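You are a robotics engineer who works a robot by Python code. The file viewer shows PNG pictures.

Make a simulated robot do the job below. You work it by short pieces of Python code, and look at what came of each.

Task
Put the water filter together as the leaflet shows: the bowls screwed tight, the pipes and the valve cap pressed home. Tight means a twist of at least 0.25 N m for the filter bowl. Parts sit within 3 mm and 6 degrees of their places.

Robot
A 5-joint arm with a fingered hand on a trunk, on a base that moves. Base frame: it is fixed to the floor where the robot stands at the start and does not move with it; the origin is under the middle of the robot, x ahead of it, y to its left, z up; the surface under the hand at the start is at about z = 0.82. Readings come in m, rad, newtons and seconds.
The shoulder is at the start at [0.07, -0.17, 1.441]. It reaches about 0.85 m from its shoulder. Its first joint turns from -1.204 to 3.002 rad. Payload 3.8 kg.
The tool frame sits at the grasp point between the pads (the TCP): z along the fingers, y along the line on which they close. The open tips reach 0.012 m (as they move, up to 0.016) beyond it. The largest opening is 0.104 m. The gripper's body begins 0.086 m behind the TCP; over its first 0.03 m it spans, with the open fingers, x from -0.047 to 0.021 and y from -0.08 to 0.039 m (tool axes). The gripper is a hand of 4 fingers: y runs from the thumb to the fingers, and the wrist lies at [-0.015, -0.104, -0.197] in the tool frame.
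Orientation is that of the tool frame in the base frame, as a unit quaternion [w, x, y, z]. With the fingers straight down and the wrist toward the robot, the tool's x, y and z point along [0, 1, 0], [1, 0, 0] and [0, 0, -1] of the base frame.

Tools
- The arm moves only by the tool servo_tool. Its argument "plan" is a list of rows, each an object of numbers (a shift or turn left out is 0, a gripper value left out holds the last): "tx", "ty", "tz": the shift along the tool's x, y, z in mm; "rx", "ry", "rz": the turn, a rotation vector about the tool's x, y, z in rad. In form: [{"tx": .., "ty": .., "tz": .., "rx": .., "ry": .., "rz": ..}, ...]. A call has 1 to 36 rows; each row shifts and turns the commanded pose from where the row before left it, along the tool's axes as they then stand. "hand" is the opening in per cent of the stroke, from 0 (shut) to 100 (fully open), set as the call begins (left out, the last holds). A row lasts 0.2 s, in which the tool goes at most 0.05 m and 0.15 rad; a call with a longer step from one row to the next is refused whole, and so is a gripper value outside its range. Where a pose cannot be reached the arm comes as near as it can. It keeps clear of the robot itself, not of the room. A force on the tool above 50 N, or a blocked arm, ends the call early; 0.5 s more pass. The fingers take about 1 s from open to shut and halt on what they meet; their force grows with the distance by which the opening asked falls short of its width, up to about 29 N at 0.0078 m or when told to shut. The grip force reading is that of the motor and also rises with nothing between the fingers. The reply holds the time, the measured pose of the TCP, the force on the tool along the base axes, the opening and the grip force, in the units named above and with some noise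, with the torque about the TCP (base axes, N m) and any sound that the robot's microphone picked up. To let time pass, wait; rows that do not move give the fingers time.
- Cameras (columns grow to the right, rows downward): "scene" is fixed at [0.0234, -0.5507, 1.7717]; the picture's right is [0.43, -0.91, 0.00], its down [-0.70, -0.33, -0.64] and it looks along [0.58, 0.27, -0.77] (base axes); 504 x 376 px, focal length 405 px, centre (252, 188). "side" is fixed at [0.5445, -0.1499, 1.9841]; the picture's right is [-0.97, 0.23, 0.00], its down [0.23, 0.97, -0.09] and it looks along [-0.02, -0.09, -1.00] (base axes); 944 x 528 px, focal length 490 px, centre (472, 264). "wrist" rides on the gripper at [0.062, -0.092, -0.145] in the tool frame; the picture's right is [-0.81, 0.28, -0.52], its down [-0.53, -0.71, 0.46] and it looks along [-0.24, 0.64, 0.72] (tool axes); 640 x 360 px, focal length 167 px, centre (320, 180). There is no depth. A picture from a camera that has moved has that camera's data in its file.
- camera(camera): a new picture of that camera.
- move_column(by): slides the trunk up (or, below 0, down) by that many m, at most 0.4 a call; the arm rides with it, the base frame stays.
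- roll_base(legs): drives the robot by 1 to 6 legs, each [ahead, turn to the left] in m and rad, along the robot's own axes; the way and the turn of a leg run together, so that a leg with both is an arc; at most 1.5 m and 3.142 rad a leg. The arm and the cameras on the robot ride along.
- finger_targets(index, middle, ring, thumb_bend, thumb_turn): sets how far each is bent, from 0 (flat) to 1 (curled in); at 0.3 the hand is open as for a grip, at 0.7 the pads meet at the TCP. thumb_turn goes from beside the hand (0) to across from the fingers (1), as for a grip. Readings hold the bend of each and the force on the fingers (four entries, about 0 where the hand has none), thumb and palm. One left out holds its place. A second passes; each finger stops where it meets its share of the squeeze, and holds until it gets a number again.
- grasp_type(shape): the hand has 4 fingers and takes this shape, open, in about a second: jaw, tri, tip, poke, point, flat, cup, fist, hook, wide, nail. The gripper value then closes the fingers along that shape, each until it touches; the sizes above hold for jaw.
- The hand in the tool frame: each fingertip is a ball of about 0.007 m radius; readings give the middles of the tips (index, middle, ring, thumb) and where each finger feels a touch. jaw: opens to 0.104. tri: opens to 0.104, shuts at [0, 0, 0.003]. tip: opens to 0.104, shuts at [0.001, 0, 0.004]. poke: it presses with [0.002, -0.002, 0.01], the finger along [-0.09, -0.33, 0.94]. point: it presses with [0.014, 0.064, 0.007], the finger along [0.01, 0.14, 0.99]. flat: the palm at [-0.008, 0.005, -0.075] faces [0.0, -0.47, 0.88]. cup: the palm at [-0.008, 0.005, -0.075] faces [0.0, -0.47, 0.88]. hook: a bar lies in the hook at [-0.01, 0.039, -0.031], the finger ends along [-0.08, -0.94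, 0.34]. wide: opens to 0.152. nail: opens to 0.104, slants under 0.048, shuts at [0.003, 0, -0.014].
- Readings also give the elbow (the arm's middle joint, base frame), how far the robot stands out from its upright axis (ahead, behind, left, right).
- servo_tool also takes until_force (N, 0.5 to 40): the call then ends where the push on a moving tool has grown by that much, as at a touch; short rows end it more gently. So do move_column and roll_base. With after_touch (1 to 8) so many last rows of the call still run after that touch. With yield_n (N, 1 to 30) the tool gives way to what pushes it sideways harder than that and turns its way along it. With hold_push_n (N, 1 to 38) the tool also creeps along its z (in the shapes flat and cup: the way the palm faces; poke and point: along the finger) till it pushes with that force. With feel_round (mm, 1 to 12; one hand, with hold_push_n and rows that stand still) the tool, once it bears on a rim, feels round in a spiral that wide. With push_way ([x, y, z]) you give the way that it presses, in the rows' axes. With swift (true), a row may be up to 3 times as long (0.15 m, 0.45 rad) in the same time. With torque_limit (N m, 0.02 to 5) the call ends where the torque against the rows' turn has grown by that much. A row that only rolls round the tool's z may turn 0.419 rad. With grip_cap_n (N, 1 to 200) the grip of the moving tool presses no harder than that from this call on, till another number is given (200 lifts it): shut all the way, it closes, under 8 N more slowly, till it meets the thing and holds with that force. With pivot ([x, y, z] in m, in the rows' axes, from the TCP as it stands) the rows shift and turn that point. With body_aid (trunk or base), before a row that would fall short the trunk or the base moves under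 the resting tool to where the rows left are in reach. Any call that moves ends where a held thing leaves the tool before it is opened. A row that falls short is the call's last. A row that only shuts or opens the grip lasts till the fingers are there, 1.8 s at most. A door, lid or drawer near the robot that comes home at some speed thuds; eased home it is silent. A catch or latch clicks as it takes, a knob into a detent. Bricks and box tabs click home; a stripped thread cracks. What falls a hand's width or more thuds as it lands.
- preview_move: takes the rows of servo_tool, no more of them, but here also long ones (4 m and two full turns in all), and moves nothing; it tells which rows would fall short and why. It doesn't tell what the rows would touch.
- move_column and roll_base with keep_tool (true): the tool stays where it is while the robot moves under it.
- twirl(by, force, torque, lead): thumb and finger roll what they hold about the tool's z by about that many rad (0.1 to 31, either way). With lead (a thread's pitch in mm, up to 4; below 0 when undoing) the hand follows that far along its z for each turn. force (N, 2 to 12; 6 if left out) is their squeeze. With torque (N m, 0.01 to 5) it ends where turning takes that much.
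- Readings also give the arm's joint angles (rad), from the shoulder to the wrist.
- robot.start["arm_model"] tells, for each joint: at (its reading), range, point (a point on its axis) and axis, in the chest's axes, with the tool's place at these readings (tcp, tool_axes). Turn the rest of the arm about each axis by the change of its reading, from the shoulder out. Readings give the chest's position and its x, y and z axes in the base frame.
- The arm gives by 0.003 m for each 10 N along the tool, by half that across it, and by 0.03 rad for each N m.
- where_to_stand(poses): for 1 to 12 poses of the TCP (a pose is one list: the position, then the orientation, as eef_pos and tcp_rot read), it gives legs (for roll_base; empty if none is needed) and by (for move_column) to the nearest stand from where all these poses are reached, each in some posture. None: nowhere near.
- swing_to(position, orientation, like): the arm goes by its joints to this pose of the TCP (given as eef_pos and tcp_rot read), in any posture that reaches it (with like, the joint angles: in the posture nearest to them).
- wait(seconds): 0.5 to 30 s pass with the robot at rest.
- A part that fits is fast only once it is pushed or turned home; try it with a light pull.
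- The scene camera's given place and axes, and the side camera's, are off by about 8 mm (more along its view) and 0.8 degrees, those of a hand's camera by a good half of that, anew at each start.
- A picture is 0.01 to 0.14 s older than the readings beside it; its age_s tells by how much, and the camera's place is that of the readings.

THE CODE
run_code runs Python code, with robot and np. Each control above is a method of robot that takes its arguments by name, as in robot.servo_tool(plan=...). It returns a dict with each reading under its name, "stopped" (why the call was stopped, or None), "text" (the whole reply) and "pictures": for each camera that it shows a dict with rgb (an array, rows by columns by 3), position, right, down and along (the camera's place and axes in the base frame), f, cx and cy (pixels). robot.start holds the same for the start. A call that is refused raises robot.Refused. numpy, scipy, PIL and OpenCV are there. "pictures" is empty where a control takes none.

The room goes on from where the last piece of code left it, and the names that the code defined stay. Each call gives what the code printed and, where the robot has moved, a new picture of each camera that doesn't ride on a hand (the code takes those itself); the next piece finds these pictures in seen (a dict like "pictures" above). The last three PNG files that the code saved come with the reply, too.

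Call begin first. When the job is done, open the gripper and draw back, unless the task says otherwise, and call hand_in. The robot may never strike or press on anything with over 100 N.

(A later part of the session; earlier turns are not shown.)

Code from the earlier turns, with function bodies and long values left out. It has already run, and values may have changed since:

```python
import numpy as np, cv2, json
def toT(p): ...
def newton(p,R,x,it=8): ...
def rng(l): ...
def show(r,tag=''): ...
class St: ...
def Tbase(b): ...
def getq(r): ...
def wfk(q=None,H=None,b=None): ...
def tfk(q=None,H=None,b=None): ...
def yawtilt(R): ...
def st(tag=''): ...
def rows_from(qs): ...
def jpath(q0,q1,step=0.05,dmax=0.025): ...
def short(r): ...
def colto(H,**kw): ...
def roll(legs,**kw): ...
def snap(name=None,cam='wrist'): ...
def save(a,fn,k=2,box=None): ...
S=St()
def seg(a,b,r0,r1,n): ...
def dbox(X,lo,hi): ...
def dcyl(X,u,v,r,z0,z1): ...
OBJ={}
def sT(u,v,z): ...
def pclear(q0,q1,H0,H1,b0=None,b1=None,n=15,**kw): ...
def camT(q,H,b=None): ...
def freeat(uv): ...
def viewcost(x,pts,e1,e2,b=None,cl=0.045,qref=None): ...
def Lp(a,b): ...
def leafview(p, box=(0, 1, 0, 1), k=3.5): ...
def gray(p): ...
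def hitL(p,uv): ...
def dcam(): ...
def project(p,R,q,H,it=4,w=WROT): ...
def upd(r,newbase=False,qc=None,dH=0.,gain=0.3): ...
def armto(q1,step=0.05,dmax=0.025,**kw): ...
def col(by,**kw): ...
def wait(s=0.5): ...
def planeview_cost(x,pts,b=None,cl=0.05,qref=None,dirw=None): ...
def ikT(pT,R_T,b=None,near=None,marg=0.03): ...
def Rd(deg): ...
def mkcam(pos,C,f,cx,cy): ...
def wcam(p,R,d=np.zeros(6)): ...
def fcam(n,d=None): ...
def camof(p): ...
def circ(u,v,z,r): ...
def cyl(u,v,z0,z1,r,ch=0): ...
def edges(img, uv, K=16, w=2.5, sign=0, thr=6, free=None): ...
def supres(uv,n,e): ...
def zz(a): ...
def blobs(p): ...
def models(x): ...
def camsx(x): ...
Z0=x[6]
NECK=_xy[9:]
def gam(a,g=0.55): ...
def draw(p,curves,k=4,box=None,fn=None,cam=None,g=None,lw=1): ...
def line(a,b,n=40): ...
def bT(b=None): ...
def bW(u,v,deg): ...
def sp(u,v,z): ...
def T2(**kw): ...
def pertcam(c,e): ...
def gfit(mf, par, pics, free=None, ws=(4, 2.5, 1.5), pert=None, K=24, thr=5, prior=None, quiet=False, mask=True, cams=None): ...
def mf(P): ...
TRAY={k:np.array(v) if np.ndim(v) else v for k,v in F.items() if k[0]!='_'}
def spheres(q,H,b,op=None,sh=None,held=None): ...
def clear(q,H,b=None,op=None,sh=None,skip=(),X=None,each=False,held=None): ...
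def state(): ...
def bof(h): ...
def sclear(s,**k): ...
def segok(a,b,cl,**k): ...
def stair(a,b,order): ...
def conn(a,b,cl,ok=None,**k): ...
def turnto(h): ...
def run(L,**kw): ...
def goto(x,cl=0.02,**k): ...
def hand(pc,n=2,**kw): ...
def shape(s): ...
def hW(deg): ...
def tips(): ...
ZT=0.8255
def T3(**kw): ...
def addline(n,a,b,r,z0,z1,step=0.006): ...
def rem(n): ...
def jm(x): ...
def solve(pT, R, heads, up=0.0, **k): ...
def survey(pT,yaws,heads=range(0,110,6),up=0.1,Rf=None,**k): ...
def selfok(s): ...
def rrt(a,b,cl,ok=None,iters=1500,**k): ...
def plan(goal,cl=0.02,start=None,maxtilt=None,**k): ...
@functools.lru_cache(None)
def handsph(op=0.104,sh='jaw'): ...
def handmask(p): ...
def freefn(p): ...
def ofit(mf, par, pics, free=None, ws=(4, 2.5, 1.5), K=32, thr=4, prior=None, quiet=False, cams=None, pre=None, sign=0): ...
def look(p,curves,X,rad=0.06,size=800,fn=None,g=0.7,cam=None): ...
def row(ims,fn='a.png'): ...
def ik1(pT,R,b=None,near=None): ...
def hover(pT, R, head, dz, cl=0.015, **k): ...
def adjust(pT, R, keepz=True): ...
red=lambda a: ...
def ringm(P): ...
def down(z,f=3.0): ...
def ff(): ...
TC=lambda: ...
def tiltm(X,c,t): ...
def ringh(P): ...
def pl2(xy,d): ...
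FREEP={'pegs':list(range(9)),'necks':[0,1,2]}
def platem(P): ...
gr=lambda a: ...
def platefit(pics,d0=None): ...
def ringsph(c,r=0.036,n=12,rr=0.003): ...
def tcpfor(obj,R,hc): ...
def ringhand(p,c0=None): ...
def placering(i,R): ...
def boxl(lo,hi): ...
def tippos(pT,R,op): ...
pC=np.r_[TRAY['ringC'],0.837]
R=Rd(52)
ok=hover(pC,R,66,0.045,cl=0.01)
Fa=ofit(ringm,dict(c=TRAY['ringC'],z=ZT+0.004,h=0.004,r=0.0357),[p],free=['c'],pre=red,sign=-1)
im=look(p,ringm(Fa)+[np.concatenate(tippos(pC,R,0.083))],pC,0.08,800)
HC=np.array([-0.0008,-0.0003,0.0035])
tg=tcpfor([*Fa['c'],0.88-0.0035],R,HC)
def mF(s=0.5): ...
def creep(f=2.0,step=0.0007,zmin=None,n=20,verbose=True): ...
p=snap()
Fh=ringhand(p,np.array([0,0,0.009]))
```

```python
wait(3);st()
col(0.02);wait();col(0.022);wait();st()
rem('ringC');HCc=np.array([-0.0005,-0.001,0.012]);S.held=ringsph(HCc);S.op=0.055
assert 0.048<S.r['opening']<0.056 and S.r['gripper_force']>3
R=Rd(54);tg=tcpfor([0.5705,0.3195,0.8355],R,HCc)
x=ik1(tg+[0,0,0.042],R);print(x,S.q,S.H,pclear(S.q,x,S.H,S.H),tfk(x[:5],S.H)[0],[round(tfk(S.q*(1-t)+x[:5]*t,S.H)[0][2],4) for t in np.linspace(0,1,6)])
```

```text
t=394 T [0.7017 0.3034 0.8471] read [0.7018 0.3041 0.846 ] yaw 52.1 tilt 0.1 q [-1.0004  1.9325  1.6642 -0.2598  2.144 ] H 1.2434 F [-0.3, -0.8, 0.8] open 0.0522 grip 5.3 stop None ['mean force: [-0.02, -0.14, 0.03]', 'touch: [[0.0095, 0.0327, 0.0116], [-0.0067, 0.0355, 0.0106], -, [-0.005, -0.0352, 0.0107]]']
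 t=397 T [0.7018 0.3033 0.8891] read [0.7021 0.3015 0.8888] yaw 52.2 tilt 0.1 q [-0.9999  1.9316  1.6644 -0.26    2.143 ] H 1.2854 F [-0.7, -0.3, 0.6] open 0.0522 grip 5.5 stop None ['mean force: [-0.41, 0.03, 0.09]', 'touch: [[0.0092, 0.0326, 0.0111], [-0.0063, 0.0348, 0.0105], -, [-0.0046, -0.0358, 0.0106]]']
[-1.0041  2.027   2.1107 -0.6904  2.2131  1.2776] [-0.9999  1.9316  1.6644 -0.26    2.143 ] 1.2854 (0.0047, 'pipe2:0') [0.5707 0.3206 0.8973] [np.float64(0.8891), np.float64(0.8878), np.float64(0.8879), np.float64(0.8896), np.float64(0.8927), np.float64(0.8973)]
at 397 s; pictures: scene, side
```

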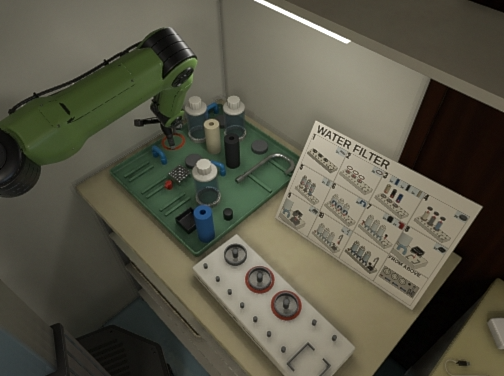

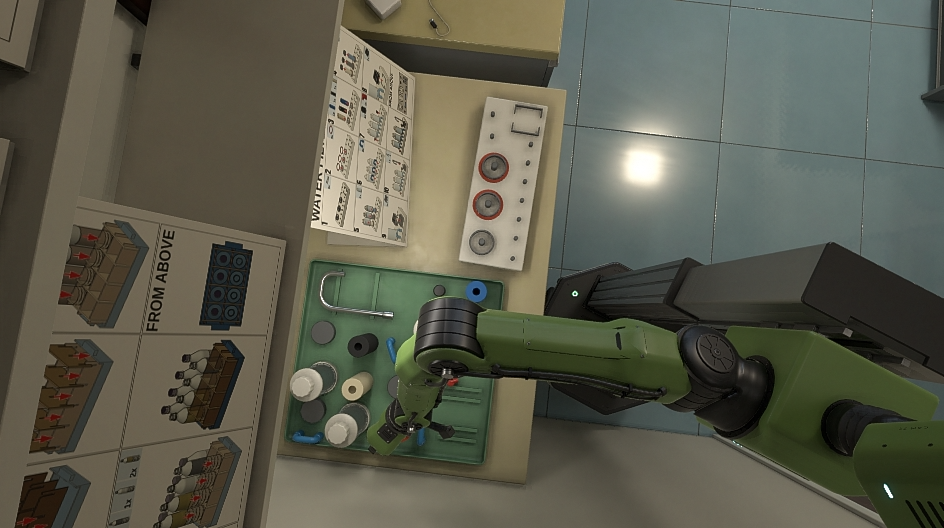

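```python
col(0.01);ok=armto(x[:5],dmax=0.012);st()
assert ok
down(tg[2]+0.004,4);creep(1.0,0.001,tg[2]-0.004)
hand(80,4);S.held=None;wait();p=snap();st()
Fa=ofit(ringm,dict(c=np.array([0.5705,0.3195]),z=0.837,h=0.004,r=0.0357),[p],free=['c'],pre=red,sign=-1)
look(p,ringm(Fa),[*Fa['c'],0.837],0.06,700,'a.png');
```

```text
t=400 T [0.5708 0.3209 0.9072] read [0.5707 0.3223 0.9068] yaw 54.0 tilt 0.1 q [-1.0058  2.0308  2.11   -0.6908  2.216 ] H 1.2954 F [-0.5, -0.1, -0.5] open 0.0522 grip 5.2 stop None ['touch: [[0.0094, 0.0336, 0.0115], [-0.0058, 0.0351, 0.0108], -, [-0.0049, -0.0348, 0.0108]]', "joints allow a turn about the tool's z of: [0.0, 0.0]"]
  z 0.8515 read 0.8521 F [-0.  -0.1  0.3]
  z 0.8504 read 0.8493 F [-0.2 -0.4  0.2]
  z 0.8494 read 0.8496 F [-0.3 -0.2  0.6]
  z 0.8485 read 0.8481 F [0.5 0.1 1.4]
 t=410 T [0.5709 0.3209 0.8485] read [0.5705 0.3206 0.8479] yaw 54.0 tilt 0.1 q [-1.0061  2.0313  2.1098 -0.6911  2.216 ] H 1.2367 F [-0.7, -0.2, 1.1] open 0.0853 grip 0.1 stop None ['mean force: [0.06, -0.36, -0.12]']
fit n 18 med 0.14 inl 1.00 {'c': [0.5723, 0.3203]}
at 410 s; pictures: scene, side, a.png
```

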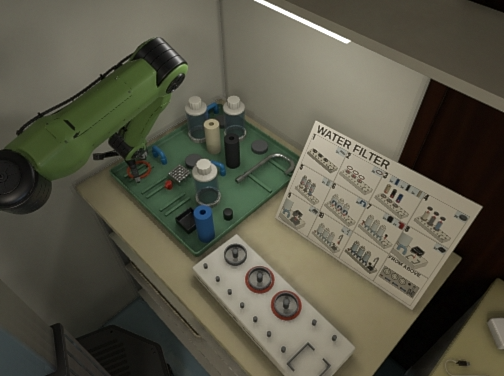

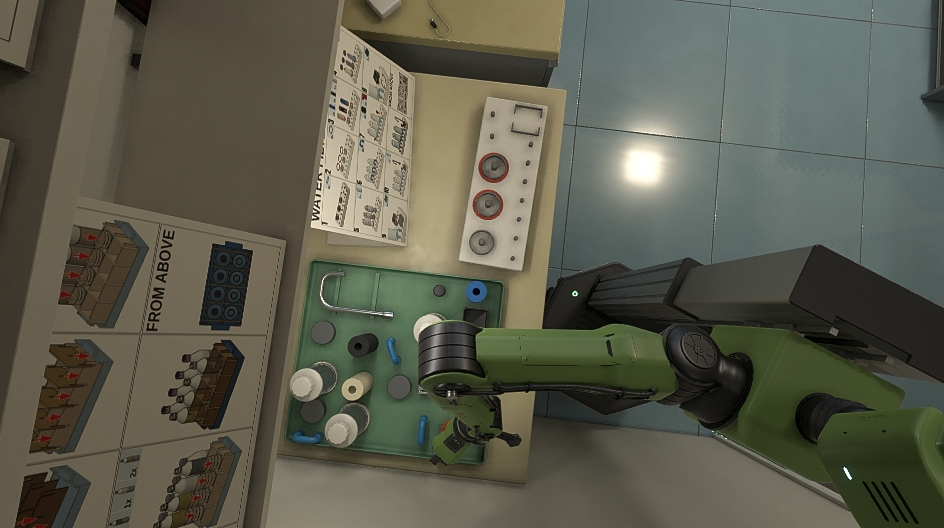

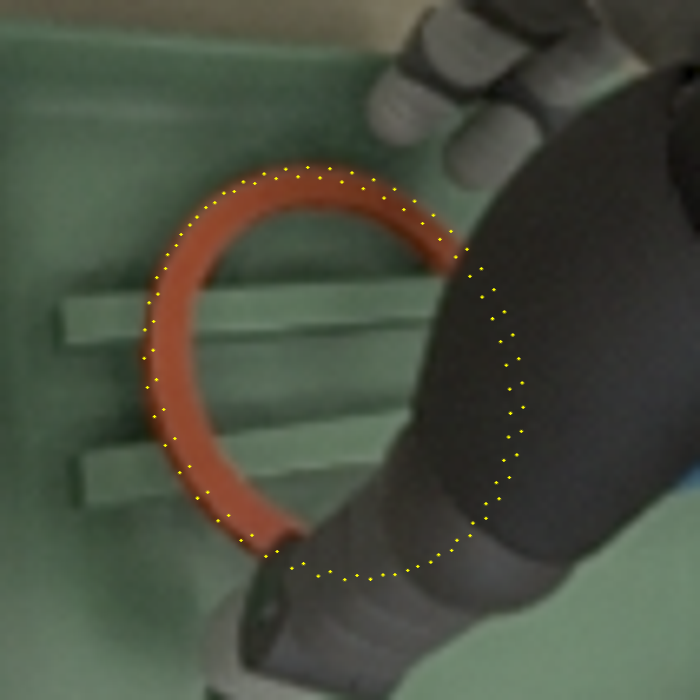

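```python
r=down(0.839,4);st()
hand(0,3,grip_cap_n=5);wait(0.8);st();col(0.03);col(0.04);wait();print(S.r.get('touch'))
assert S.r['opening']>0.06
S.held=ringsph(HC);S.op=0.07
def ringhand(p,c0=None):
    return ofit(ringh,dict(c=HC if c0 is None else c0,t=np.zeros(2),r=0.0355),[p],free=['c','t'],cams=[TC()],pre=red,sign=-1,prior=dict(c=0.0005,t=0.03),K=48)
def placering(i,R):
    down(Z0+0.0123+0.008+HC[2],4);wait();p=snap();Fp=platefit([p]);Fh=ringhand(p)
    tgt=tcpfor([*pl2(NECK[i],Fp['d']),Z0+0.0123+0.008],R,Fh['c']);print('corr',tgt-tfk()[0])
    if np.linalg.norm((tgt-tfk()[0])[:2])>0.0003: adjust(tgt,R)
    r=down(Z0+0.012,3.5);wait();st();p=snap()
    return p,Fp
R=Rd(20);tgt=tcpfor([*NECK[0],Z0+0.008],R,HC)
ok=hover(tgt,R,22,0.04,cl=0.012,maxtilt=25);wait();st()
assert ok
p1,Fp=placering(0,R)
if tfk()[0][2]<Z0+0.0135:
    hand(80,4);S.held=None;wait();col(0.05);wait();st()
p=snap()
Fp=platefit([p]);Fa=ofit(ringm,dict(c=NECK[0],z=Z0+0.004,h=0.004,r=0.0357),[p],free=['c','z'],pre=red,sign=-1);print(Fa['c']-pl2(NECK[0],Fp['d']))
row([look(q,[circ(*NECK[0],Z0,0.036)],[*NECK[0],Z0],0.06,600) for q in (p1,p)])
```

```text
t=412 T [0.5709 0.3209 0.8389] read [0.5715 0.3209 0.8388] yaw 54.0 tilt 0.1 q [-1.0065  2.0319  2.1095 -0.6909  2.2164] H 1.2273 F [-0.4, -0.3, -0.1] open 0.0853 grip 0.0 stop None 
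 t=414 T [0.5709 0.3209 0.8389] read [0.5716 0.321  0.8388] yaw 54.0 tilt 0.1 q [-1.0065  2.0319  2.1095 -0.6909  2.2164] H 1.2273 F [-0.5, -0.4, 0.2] open 0.0663 grip 5.0 stop None ['mean force: [-0.15, 0.09, -0.21]', 'touch: [[0.0075, 0.0319, 0.0036], [-0.0075, 0.033, 0.0042], -, [0.0009, -0.038, 0.0035]]']
[[0.0088, 0.0317, 0.0047], [-0.0068, 0.0337, 0.005], None, [0.0013, -0.0381, 0.003]]
 t=427 T [ 0.5529 -0.1225  0.9118] read [ 0.554  -0.1234  0.9101] yaw 19.9 tilt 0.1 q [-0.9294  1.7165  2.095  -0.5448  1.745 ] H 1.3218 F [-0.5, -0.6, 0.0] open 0.0679 grip 5.6 stop None ['mean force: [0.27, -0.06, 0.01]', 'touch: [[0.0082, 0.0316, 0.0036], [-0.0065, 0.0316, 0.0042], -, [0.0004, -0.0381, 0.0032]]']
fit n 83 med 0.08 inl 0.98 {'d': [-0.0006, 0.0015, 0.0008], 'dz': -0.0001}
fit n 20 med 0.18 inl 0.95 {'c': [-0.0009, -0.0022, 0.0035], 't': [-0.0075, 0.0068]}
corr [ 0.0004  0.0029 -0.0002]
 t=433 T [ 0.5536 -0.12    0.8724] read [ 0.5538 -0.1212  0.8732] yaw 20.0 tilt 0.1 q [-0.9297  1.7298  2.1021 -0.5518  1.758 ] H 1.2802 F [1.1, -0.8, 0.7] open 0.0662 grip 5.0 stop None ['mean force: [1.52, -0.58, 0.15]', 'touch: [[0.0077, 0.0331, 0.0043], [-0.0067, 0.0326, 0.0028], -, [0.0008, -0.038, 0.0025]]']
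 t=437 T [ 0.5537 -0.1201  0.9224] read [ 0.5542 -0.1209  0.9218] yaw 20.0 tilt 0.1 q [-0.9297  1.7298  2.1015 -0.5509  1.7576] H 1.3302 F [0.1, -0.5, -0.8] open 0.0825 grip 0.0 stop None ['mean force: [-0.22, 0.14, 0.09]']
fit n 79 med 0.08 inl 0.91 {'d': [-0.0007, 0.0014, -0.0071], 'dz': 0.0}
fit n 21 med 0.13 inl 1.00 {'c': [0.5522, -0.1224], 'z': 0.8668}
[-0.0004 -0.0008]
at 437 s; pictures: scene, side, a.png
```

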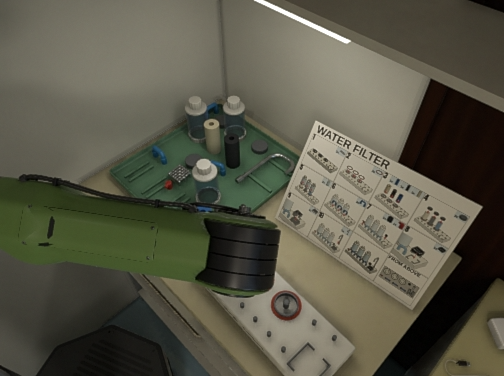

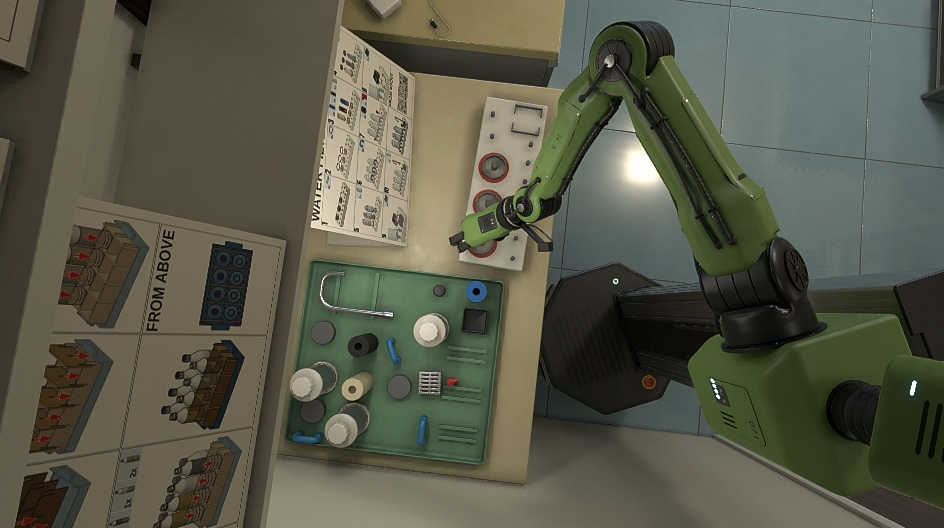

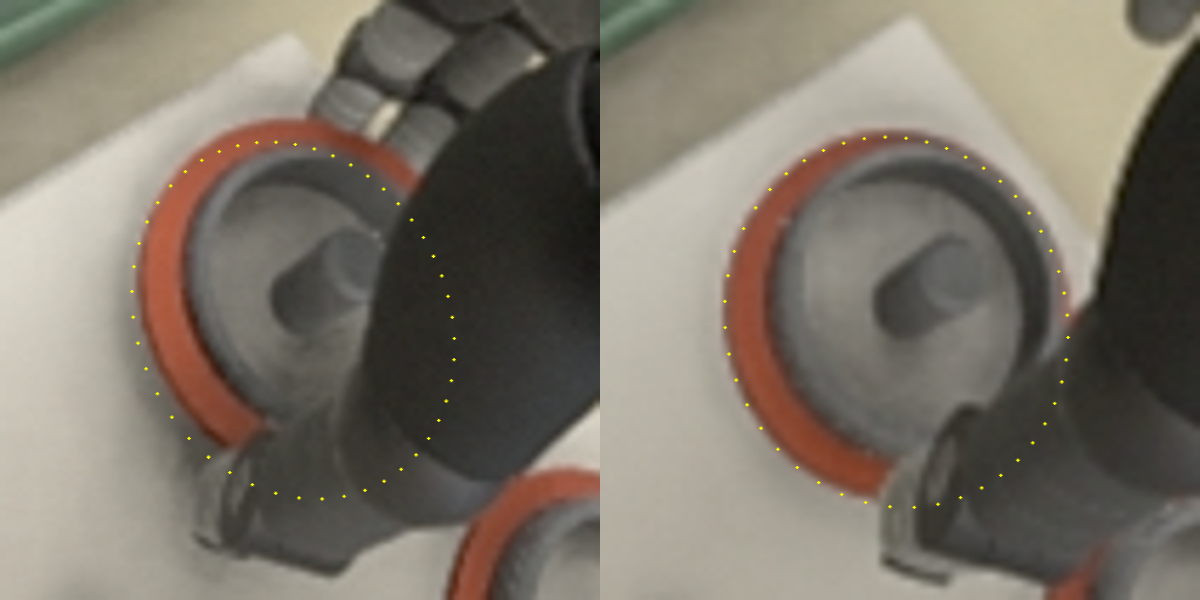

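```python
OBJ['oring0']=[*NECK[0],0.037,0.85,Z0+0.004];FREEP['necks']=[]
for k in ('blue','black','beige'):
    print(k);_=survey([*TRAY[k],0.925],range(-30,130,20),up=0.13,op=0.07,sh='tri',skip=('c'+k,))
```

```text
blue
-30 0.0608 plate heads 36 36 1 H 1.32-1.32
-10 0.0565 bowlA heads 24 24 1 H 1.30-1.30
10 0.0431 bowlA heads 36 36 1 H 1.32-1.32
30 0.0362 bowlA heads 18 36 4 H 1.22-1.34
50 0.029 bowlA heads 18 30 3 H 1.20-1.32
70 0.0315 bowlA heads 18 30 3 H 1.18-1.32
90 0.0417 bowlA heads 18 36 4 H 0.96-1.35
110 0.044 bowlA heads 24 36 3 H 0.78-1.34
black
-30 0.048 cbeige heads 48 48 1 H 1.29-1.29
10 0.0429 bowlB heads 0 0 1 H 0.91-0.99
30 0.0368 bowlB heads 42 60 4 H 1.25-1.34
50 0.0219 cbeige heads 36 60 5 H 0.75-1.32
70 0.0115 cbeige heads 42 108 7 H 0.80-1.35
90 0.006 cbeige heads 48 90 8 H 0.86-1.33
110 0.0075 cbeige heads 60 84 5 H 0.94-1.25
beige
10 -0.0045 bowlB heads 36 36 1 H 1.07-1.29
30 0.0031 bowlB heads 6 6 1 H 0.78-1.23
50 -0.0018 bowlC heads 48 72 5 H 0.76-1.35
70 -0.0096 bowlC heads 48 78 6 H 0.80-1.35
90 -0.0149 bowlC heads 54 108 9 H 0.86-1.33
110 -0.009 bowlC heads 66 96 6 H 0.95-1.25
at 437 s; pictures: none, as the robot has not moved
```

```python
CH=0.110;CR=0.0225;ZT=0.826
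def cartm(P): return [cyl(*P['c'],P['z'],P['z']+CH,CR),circ(*P['c'],P['z']+CH,0.008)]
def carth(P):
    c=P['c'];return [tiltm(cyl(c[0],c[1],c[2],c[2]+CH,CR),c+[0,0,0.015],P['t'])]
def cartsph(c): return np.array([[c[0],c[1],z,CR] for z in np.linspace(c[2]+0.02,c[2]+CH-0.018,5)]+[[c[0]+0.018*np.cos(a),c[1]+0.018*np.sin(a),c[2]+CH-0.004,0.005] for a in np.linspace(0,2*np.pi,8,endpoint=False)])
def pickcart(k,yaw,head,op=66,dz=0.035,cl=0.01):
    hand(op);R=Rd(yaw);pT=np.r_[TRAY[k],0.925]
    assert hover(pT,R,head,dz,cl=cl);wait();st()
    p=snap();Fa=ofit(cartm,dict(c=TRAY[k],z=ZT),[p],free=['c']);im=look(p,cartm(Fa),[*TRAY[k],0.89],0.08,600)
    assert np.linalg.norm(Fa['c']-TRAY[k])<0.004
    adjust(tcpfor([*Fa['c'],0.925+dz],R,[-0.0005,-0.0003,0]),R)
    r=down(0.925,4);assert not r['stopped']
    hand(0,3,grip_cap_n=10);wait(0.6);st();S.op=0.046
    p=snap();Fb=ofit(cartm,dict(c=Fa['c'],z=ZT),[p],free=['c']);pT,Rt=tfk();hc=Rt.T@(np.r_[Fb['c'],ZT+CH]-pT);print('in hand',hc)
    col(0.01);wait();col(0.03);wait();st();rem('c'+k);S.held=cartsph(hc)
    p=snap();Fh=ofit(carth,dict(c=hc,t=np.zeros(2)),[p],cams=[TC()],prior=dict(c=0.0005,t=0.03))
    row([im,look(p,carth(Fh),[0,0,0.04],0.08,600,cam=TC())]);return Fh
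Fh=pickcart('blue',25,28)
```

```text
t=443 T [ 0.5565 -0.0061  0.9599] read [ 0.5564 -0.0066  0.959 ] yaw 25.1 tilt 0.1 q [-0.9413  2.0328  2.3038 -0.7678  2.0714] H 1.3221 F [0.4, -0.1, 0.0] open 0.0684 grip 0.1 stop None ['mean force: [-0.04, 0.2, 0.35]']
fit n 49 med 0.14 inl 0.88 {'c': [0.5553, -0.0058]}
 t=450 T [ 0.5549 -0.005   0.925 ] read [ 0.5545 -0.0053  0.9249] yaw 25.1 tilt 0.1 q [-0.9418  2.0362  2.31   -0.7745  2.0754] H 1.2865 F [-0.1, 0.4, 0.9] open 0.0381 grip 10.3 stop None ['mean force: [-0.2, 0.3, 0.17]', 'touch: [[0.0064, 0.0216, 0.0036], [-0.0066, 0.0206, 0.0045], -, [0.0008, -0.0242, 0.003]]']
fit n 26 med 0.23 inl 0.62 {'c': [0.5551, -0.0056]}
in hand [-0.0007 -0.0001 -0.011 ]
 t=453 T [ 0.5548 -0.0049  0.965 ] read [ 0.5546 -0.0059  0.9653] yaw 25.0 tilt 0.1 q [-0.9417  2.0358  2.3102 -0.7747  2.0763] H 1.3265 F [-0.3, 0.1, -0.8] open 0.038 grip 9.6 stop None ['mean force: [-0.11, 0.02, -1.06]', 'touch: [[0.0064, 0.0196, 0.0032], [-0.0074, 0.0208, 0.0043], -, [0.0009, -0.0242, 0.0031]]']
fit n 15 med 0.12 inl 0.87 {'c': [-0.0007, -0.0001, -0.0111], 't': [-0.0008, -0.0081]}
at 453 s; pictures: scene, side, a.png
```

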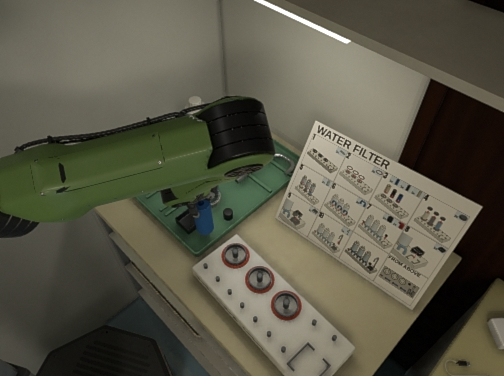

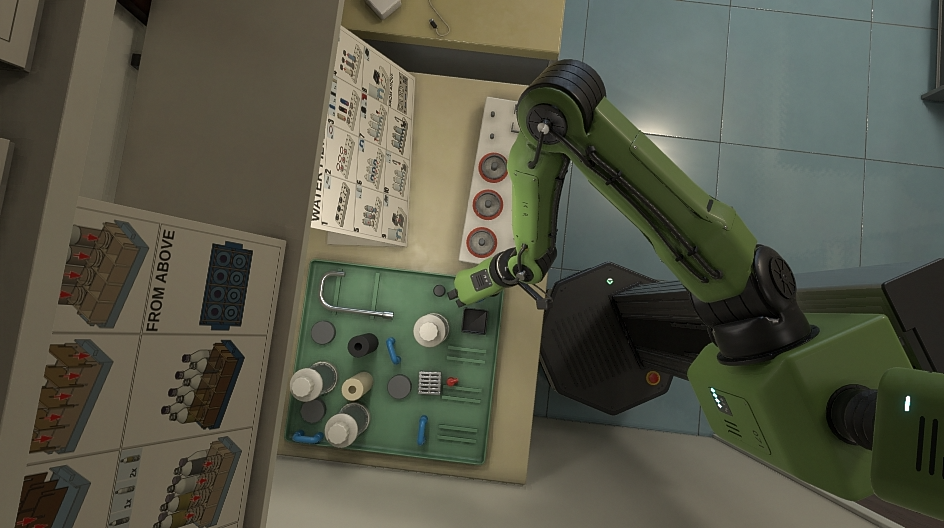

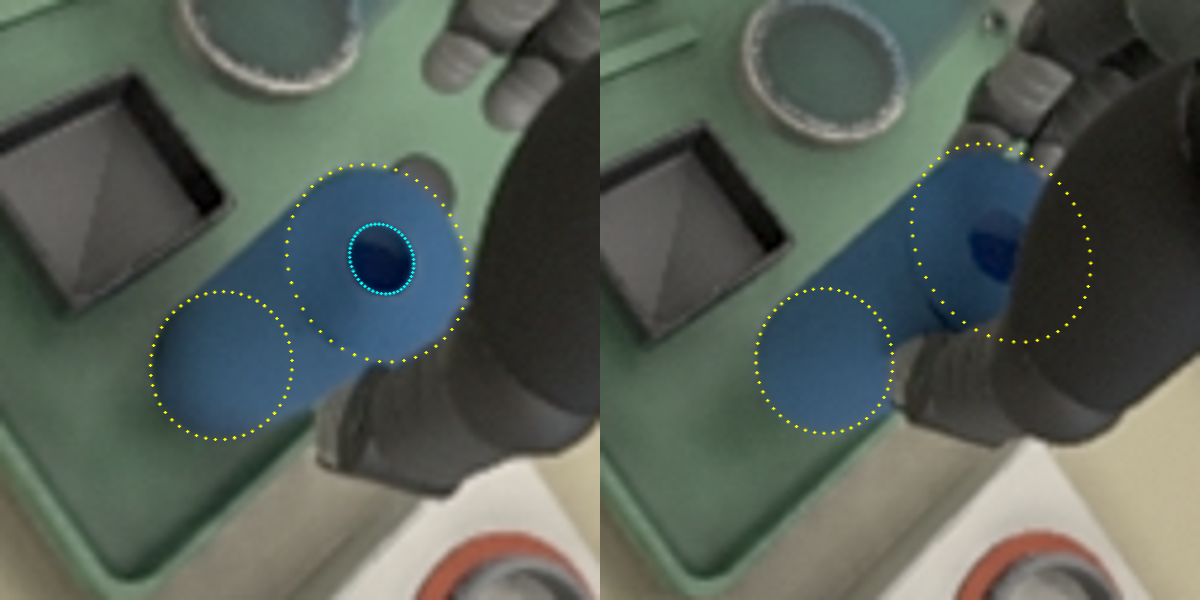

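```python
def bottom(Fh):
    c=Fh['c'];return tiltm(np.array([[c[0],c[1],c[2]+CH]]),c+[0,0,0.015],Fh['t'])[0]
def placecart(i,Fh,yaw,head,name):
    R=Rd(yaw);hb=bottom(Fh);tg=tcpfor([*NECK[i],Z0],R,hb)
    assert hover(tg,R,head,0.05,cl=0.01,maxtilt=12)
    down(tg[2]+0.031,4);wait();p=snap();Fp=platefit([p])
    Fh=ofit(carth,dict(c=Fh['c'],t=Fh['t']),[p],cams=[TC()],prior=dict(c=0.0003,t=0.02));hb=bottom(Fh)
    tg=tcpfor([*pl2(NECK[i],Fp['d']),Z0],R,hb);print('corr',tg+[0,0,0.031]-tfk()[0]);adjust(tg+[0,0,0.031],R)
    im=look(p,platem(Fp),[*NECK[i],Z0],0.1,600)
    r=down(tg[2]+0.003,4);st();print('left',tfk()[0][2]-tg[2],mF())
    if tfk()[0][2]-tg[2]<0.005:
        creep(0.5,0.001,tg[2]-0.002)
        hand(62,4);S.held=None;wait();OBJ[name]=[*NECK[i],0.023,0.85,Z0+CH];col(0.05);wait();st()
    p=snap();Fa=ofit(cartm,dict(c=NECK[i],z=Z0),[p]);Fp=platefit([p]);print(Fa['c']-pl2(NECK[i],Fp['d']))
    row([im,look(p,cartm(Fa),[*NECK[i],Z0+0.05],0.08,600)])
placecart(2,Fh,20,8,'cblue')
```

```text
fit n 132 med 0.08 inl 1.00 {'d': [0.001, 0.0005, -0.0001], 'dz': -0.0008}
fit n 15 med 0.26 inl 0.67 {'c': [-0.0007, -0.0001, -0.0111], 't': [0.0152, 0.0103]}
corr [ 0.0034 -0.0004 -0.    ]
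 t=466 T [ 0.5427 -0.3017  0.9827] read [ 0.5429 -0.3017  0.9818] yaw 20.0 tilt 0.2 q [-0.9096  1.7911  1.7139 -0.0139  1.6262] H 1.3840 F [-0.6, 0.8, 2.6] open 0.0388 grip 10.4 stop the force on the tool changed by as much as was asked; the commanded pose is now the measured one ['touch: [[0.0059, 0.0197, 0.0042], [-0.0068, 0.0206, 0.0025], -, [0.0004, -0.0242, 0.0027]]', 'stopped: the force on the tool changed by as much as was asked; the commanded pose is now the measured one']
left 0.023301432830450497 [-0.2022  0.3859  0.57  ]
fit n 27 med 0.39 inl 0.67 {'c': [0.5296, -0.3018], 'z': 0.8784}
fit n 140 med 0.07 inl 1.00 {'d': [0.0011, 0.0009, -0.0002], 'dz': -0.0001}
[-0.0105 -0.0007]
at 467 s; pictures: scene, side, a.png
```

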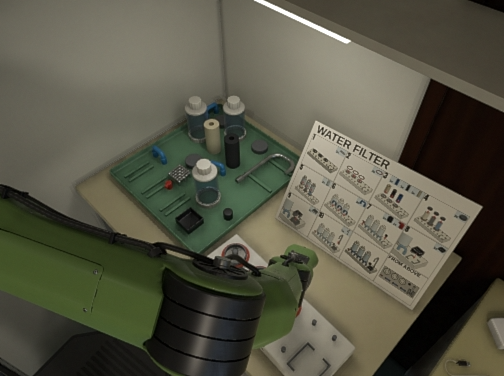

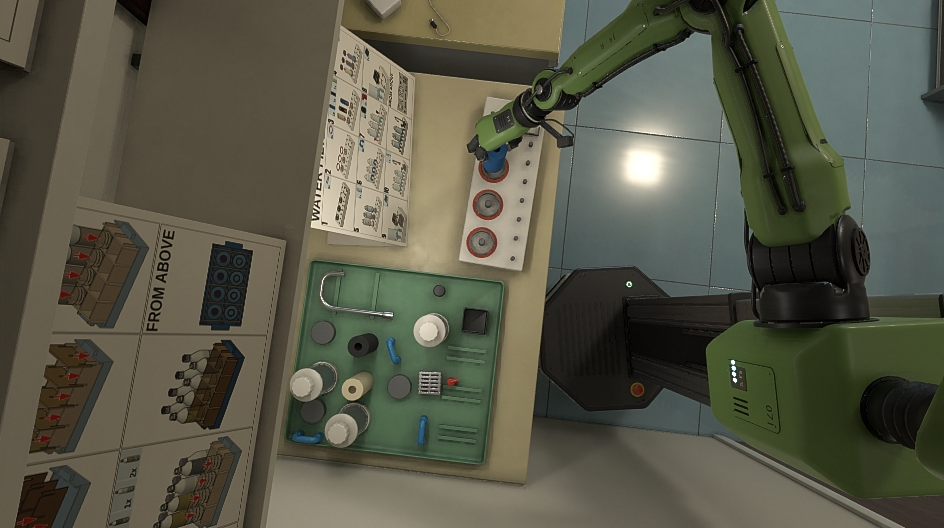

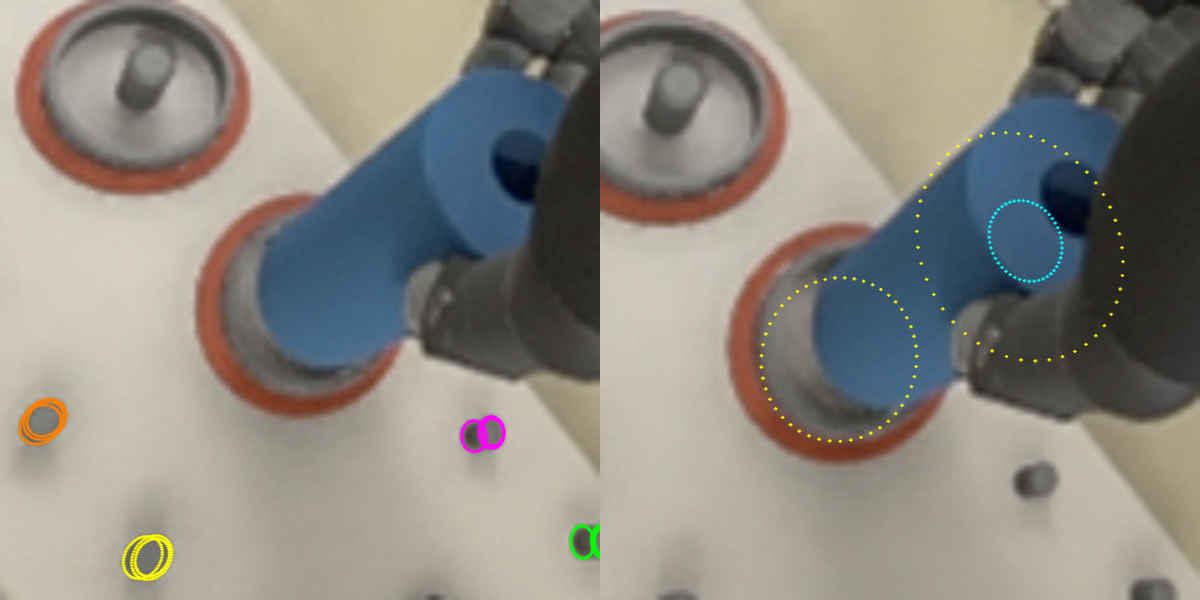

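```python
col(0.004);wait();p=snap();Fp=platefit([p])
blue=lambda a:(a[...,2]-a[...,0])*1.5
for pre,sg in ((blue,-1),(gr,1),(lambda a:a[...,0],1)):
    Fh2=ofit(carth,dict(c=Fh['c'],t=np.zeros(2)),[p],cams=[TC()],prior=dict(c=0.0003,t=0.02),pre=pre,sign=sg,K=48,ws=(2.5,1.5));print(bottom(Fh2))
Fh2=ofit(carth,dict(c=Fh['c'],t=np.zeros(2)),[p],cams=[TC()],prior=dict(c=0.0003,t=0.02),pre=blue,sign=-1,K=48,ws=(2.5,1.5))
pT,Rt=tfk();print(pT+Rt@bottom(Fh2),pl2(NECK[2],Fp['d']))
row([look(p,carth(Fh2),[0,0,0.07],0.06,900,cam=TC()),look(p,carth(Fh),[0,0,0.07],0.06,900,cam=TC())])
```

```text
fit n 138 med 0.08 inl 1.00 {'d': [0.0012, 0.0015, 0.0003], 'dz': -0.0001}
fit n 22 med 0.09 inl 0.86 {'c': [-0.0007, -0.0001, -0.0111], 't': [0.0085, -0.0121]}
[-0.0018 -0.0009  0.0989]
fit n 10 med 0.08 inl 1.00 {'c': [-0.0007, -0.0001, -0.0111], 't': [0.0035, -0.0062]}
[-0.0013 -0.0004  0.0989]
fit n 18 med 0.21 inl 0.67 {'c': [-0.0007, -0.0001, -0.0111], 't': [-0.001, -0.0051]}
[-0.0012 -0.      0.0989]
fit n 22 med 0.09 inl 0.86 {'c': [-0.0007, -0.0001, -0.0111], 't': [0.0085, -0.0121]}
[ 0.5421 -0.3035  0.8878] [ 0.5402 -0.3005]
at 468 s; pictures: scene, side, a.png
```

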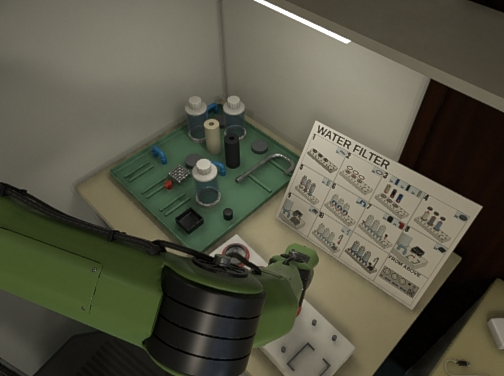

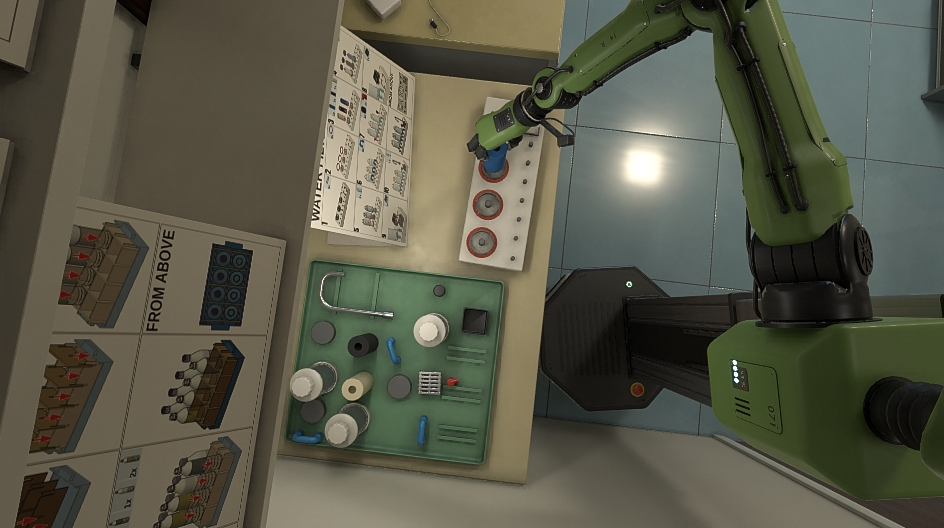

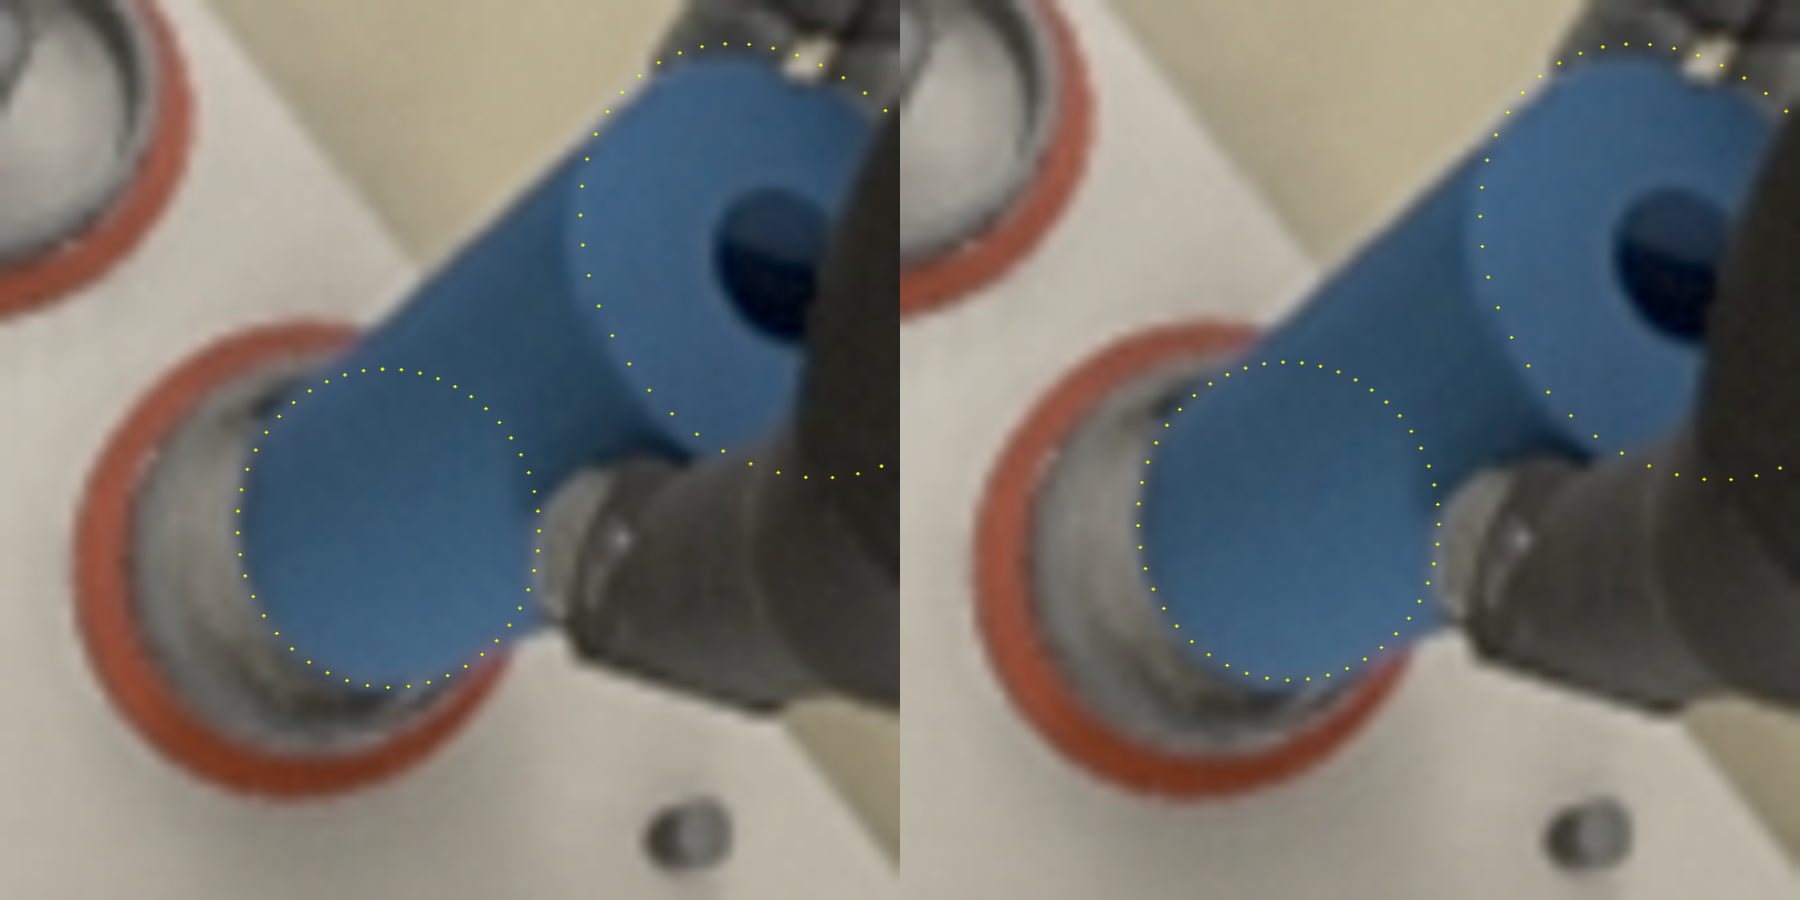

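```python
def finishcart(i,tg,name):
    r=down(tg[2]+0.003,4);st();print('left',tfk()[0][2]-tg[2],mF())
    if tfk()[0][2]-tg[2]<0.005:
        creep(0.5,0.001,tg[2]-0.002)
        hand(62,4);S.held=None;wait();OBJ[name]=[*NECK[i],0.023,0.85,Z0+CH];col(0.05);wait();st()
        p=snap();Fa=ofit(cartm,dict(c=NECK[i],z=Z0),[p],prior=dict(z=0.001),ws=(3,2,1.5));Fp=platefit([p]);print(Fa['c']-pl2(NECK[i],Fp['d']))
        return look(p,cartm(Fa),[*NECK[i],Z0+0.05],0.08,600)
    return look(snap(),[],[*NECK[i],Z0+0.05],0.08,600)
R=Rd(20);tg=tcpfor([*pl2(NECK[2],Fp['d']),Z0],R,[-0.0014,-0.0007,0.099]);adjust(tg+[0,0,0.028],R)
row([finishcart(2,tg,'cblue')])
```

```text
t=472 T [ 0.5405 -0.2992  0.9624] read [ 0.5406 -0.2999  0.9618] yaw 20.0 tilt 0.1 q [-0.9092  1.7847  1.7252 -0.026   1.6194] H 1.3651 F [-0.4, 0.0, -0.6] open 0.0379 grip 9.2 stop None ['touch: [[0.006, 0.0213, 0.0036], [-0.0069, 0.0209, 0.0034], -, [0.0003, -0.0239, 0.0036]]']
left 0.00295344426285693 [ 0.2656 -0.0065 -0.78  ]
  z 0.9624 read 0.9616 F [ 0.1 -0.4 -0.8]
  z 0.9614 read 0.9622 F [ 0.2 -0.1 -0.6]
  z 0.9603 read 0.9598 F [-0.3 -0.2 -1.2]
  z 0.9593 read 0.9595 F [-0.1 -0.3 -0.7]
  z 0.9583 read 0.9597 F [ 0.4  0.4 -0.2]
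  z 0.9575 read 0.9589 F [0.4 1.1 4.4]
 t=483 T [ 0.5404 -0.2996  1.0076] read [ 0.5404 -0.3001  1.0072] yaw 20.0 tilt 0.1 q [-0.9099  1.7854  1.724  -0.0244  1.6205] H 1.4103 F [0.1, -0.7, 0.2] open 0.0642 grip 0.0 stop None ['mean force: [0.2, -0.25, 0.25]']
fit n 47 med 0.12 inl 0.89 {'c': [0.5415, -0.301], 'z': 0.8554}
fit n 125 med 0.08 inl 0.99 {'d': [0.0003, 0.0005, 0.0], 'dz': -0.0006}
[0.0022 0.0005]
at 483 s; pictures: scene, side, a.png
```

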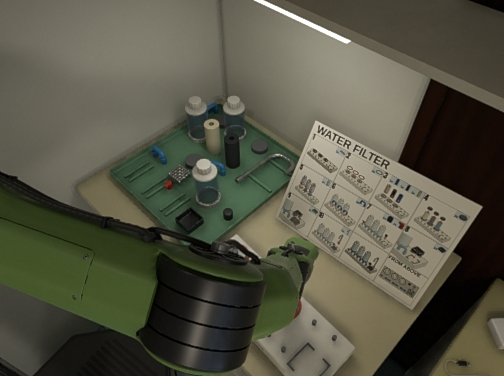

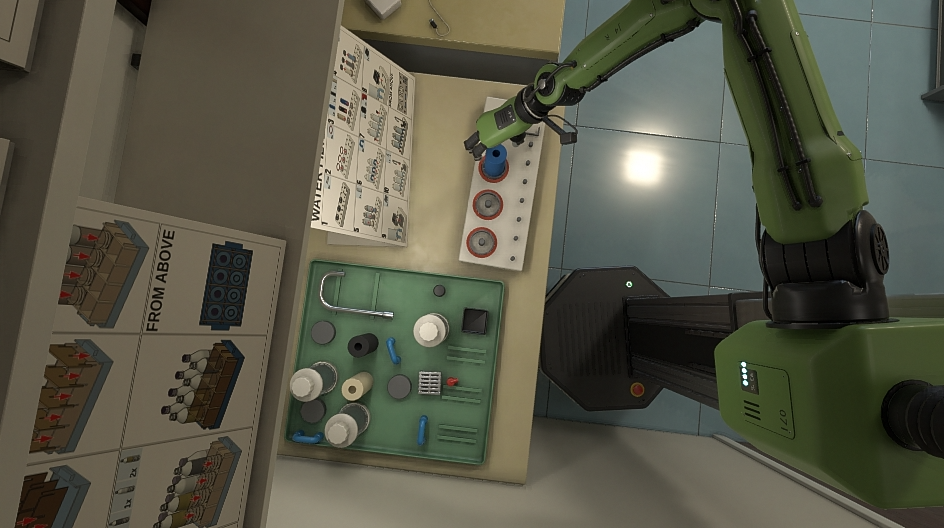

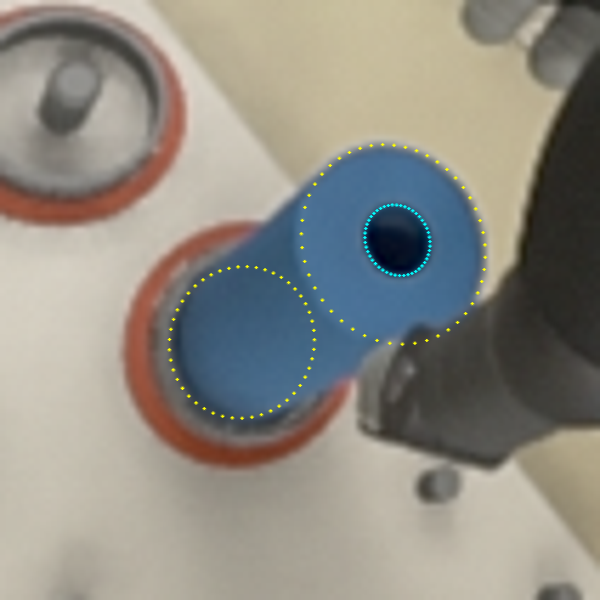

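```python
Fh=pickcart('black',32,50)
print(bottom(Fh))
```

```text
t=493 T [0.7953 0.1325 0.9598] read [0.7943 0.1318 0.9603] yaw 32.0 tilt 0.1 q [-1.063   2.1153  1.4584 -0.1037  2.3771] H 1.3251 F [0.4, -0.4, 0.8] open 0.0682 grip 0.0 stop None ['mean force: [-0.33, -0.21, -0.06]']
fit n 20 med 0.52 inl 0.50 {'c': [0.7975, 0.1348]}
Traceback (most recent call last):
  File "code57", line 2, in <module>
    Fh=pickcart('black',32,50)
  File "code53", line 13, in pickcart
    r=down(0.925,4);assert not r['stopped']
                           ^^^^^^^^^^^^^^^^
AssertionError
at 496 s; pictures: scene, side
```

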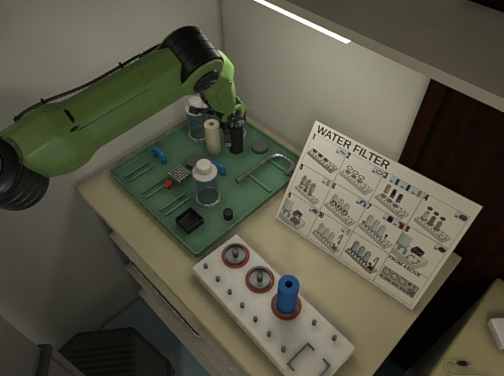

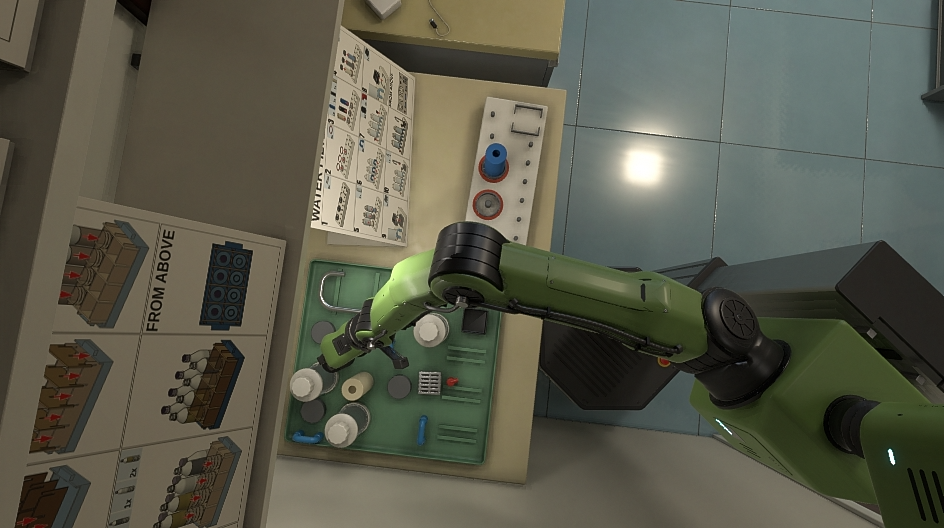

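```python
st();print(S.r['finger forces']);print(mF(),S.r['finger forces'],S.r.get('touch'),sclear(state(),each=True))
p=snap();row([look(p,cartm(dict(c=TRAY['black'],z=ZT)),[*TRAY['black'],0.89],0.08,800,g=0.5)]);save(gam(p,0.6),'b.png',2)
```

```text
t=496 T [0.7996 0.1368 0.9501] read [0.7999 0.137  0.9493] yaw 32.0 tilt 0.2 q [-1.0636  2.1298  1.4452 -0.0944  2.3914] H 1.3110 F [-0.5, -1.1, 2.0] open 0.0682 grip 0.0 stop the force on the tool changed by as much as was asked; the commanded pose is now the measured one ['touch: [-, [-0.0112, 0.0411, 0.0121], -, -]', 'stopped: the force on the tool changed by as much as was asked; the commanded pose is now the measured one']
[0.1, 2.2, 0.0, 0.1, 0.0, 0.0]
[ 0.1892 -0.9172  2.77  ] [0.0, 2.6, 0.0, 0.0, 0.0, 0.0] [None, [-0.0105, 0.0413, 0.0119], None, None] {'cblack': 0.0101, 'bowlB': 0.0326, 'cbeige': 0.0368, 'bowlBk': 0.0463, 'pipe1:0': 0.073}
at 497 s; pictures: scene, side, a.png, b.png
```

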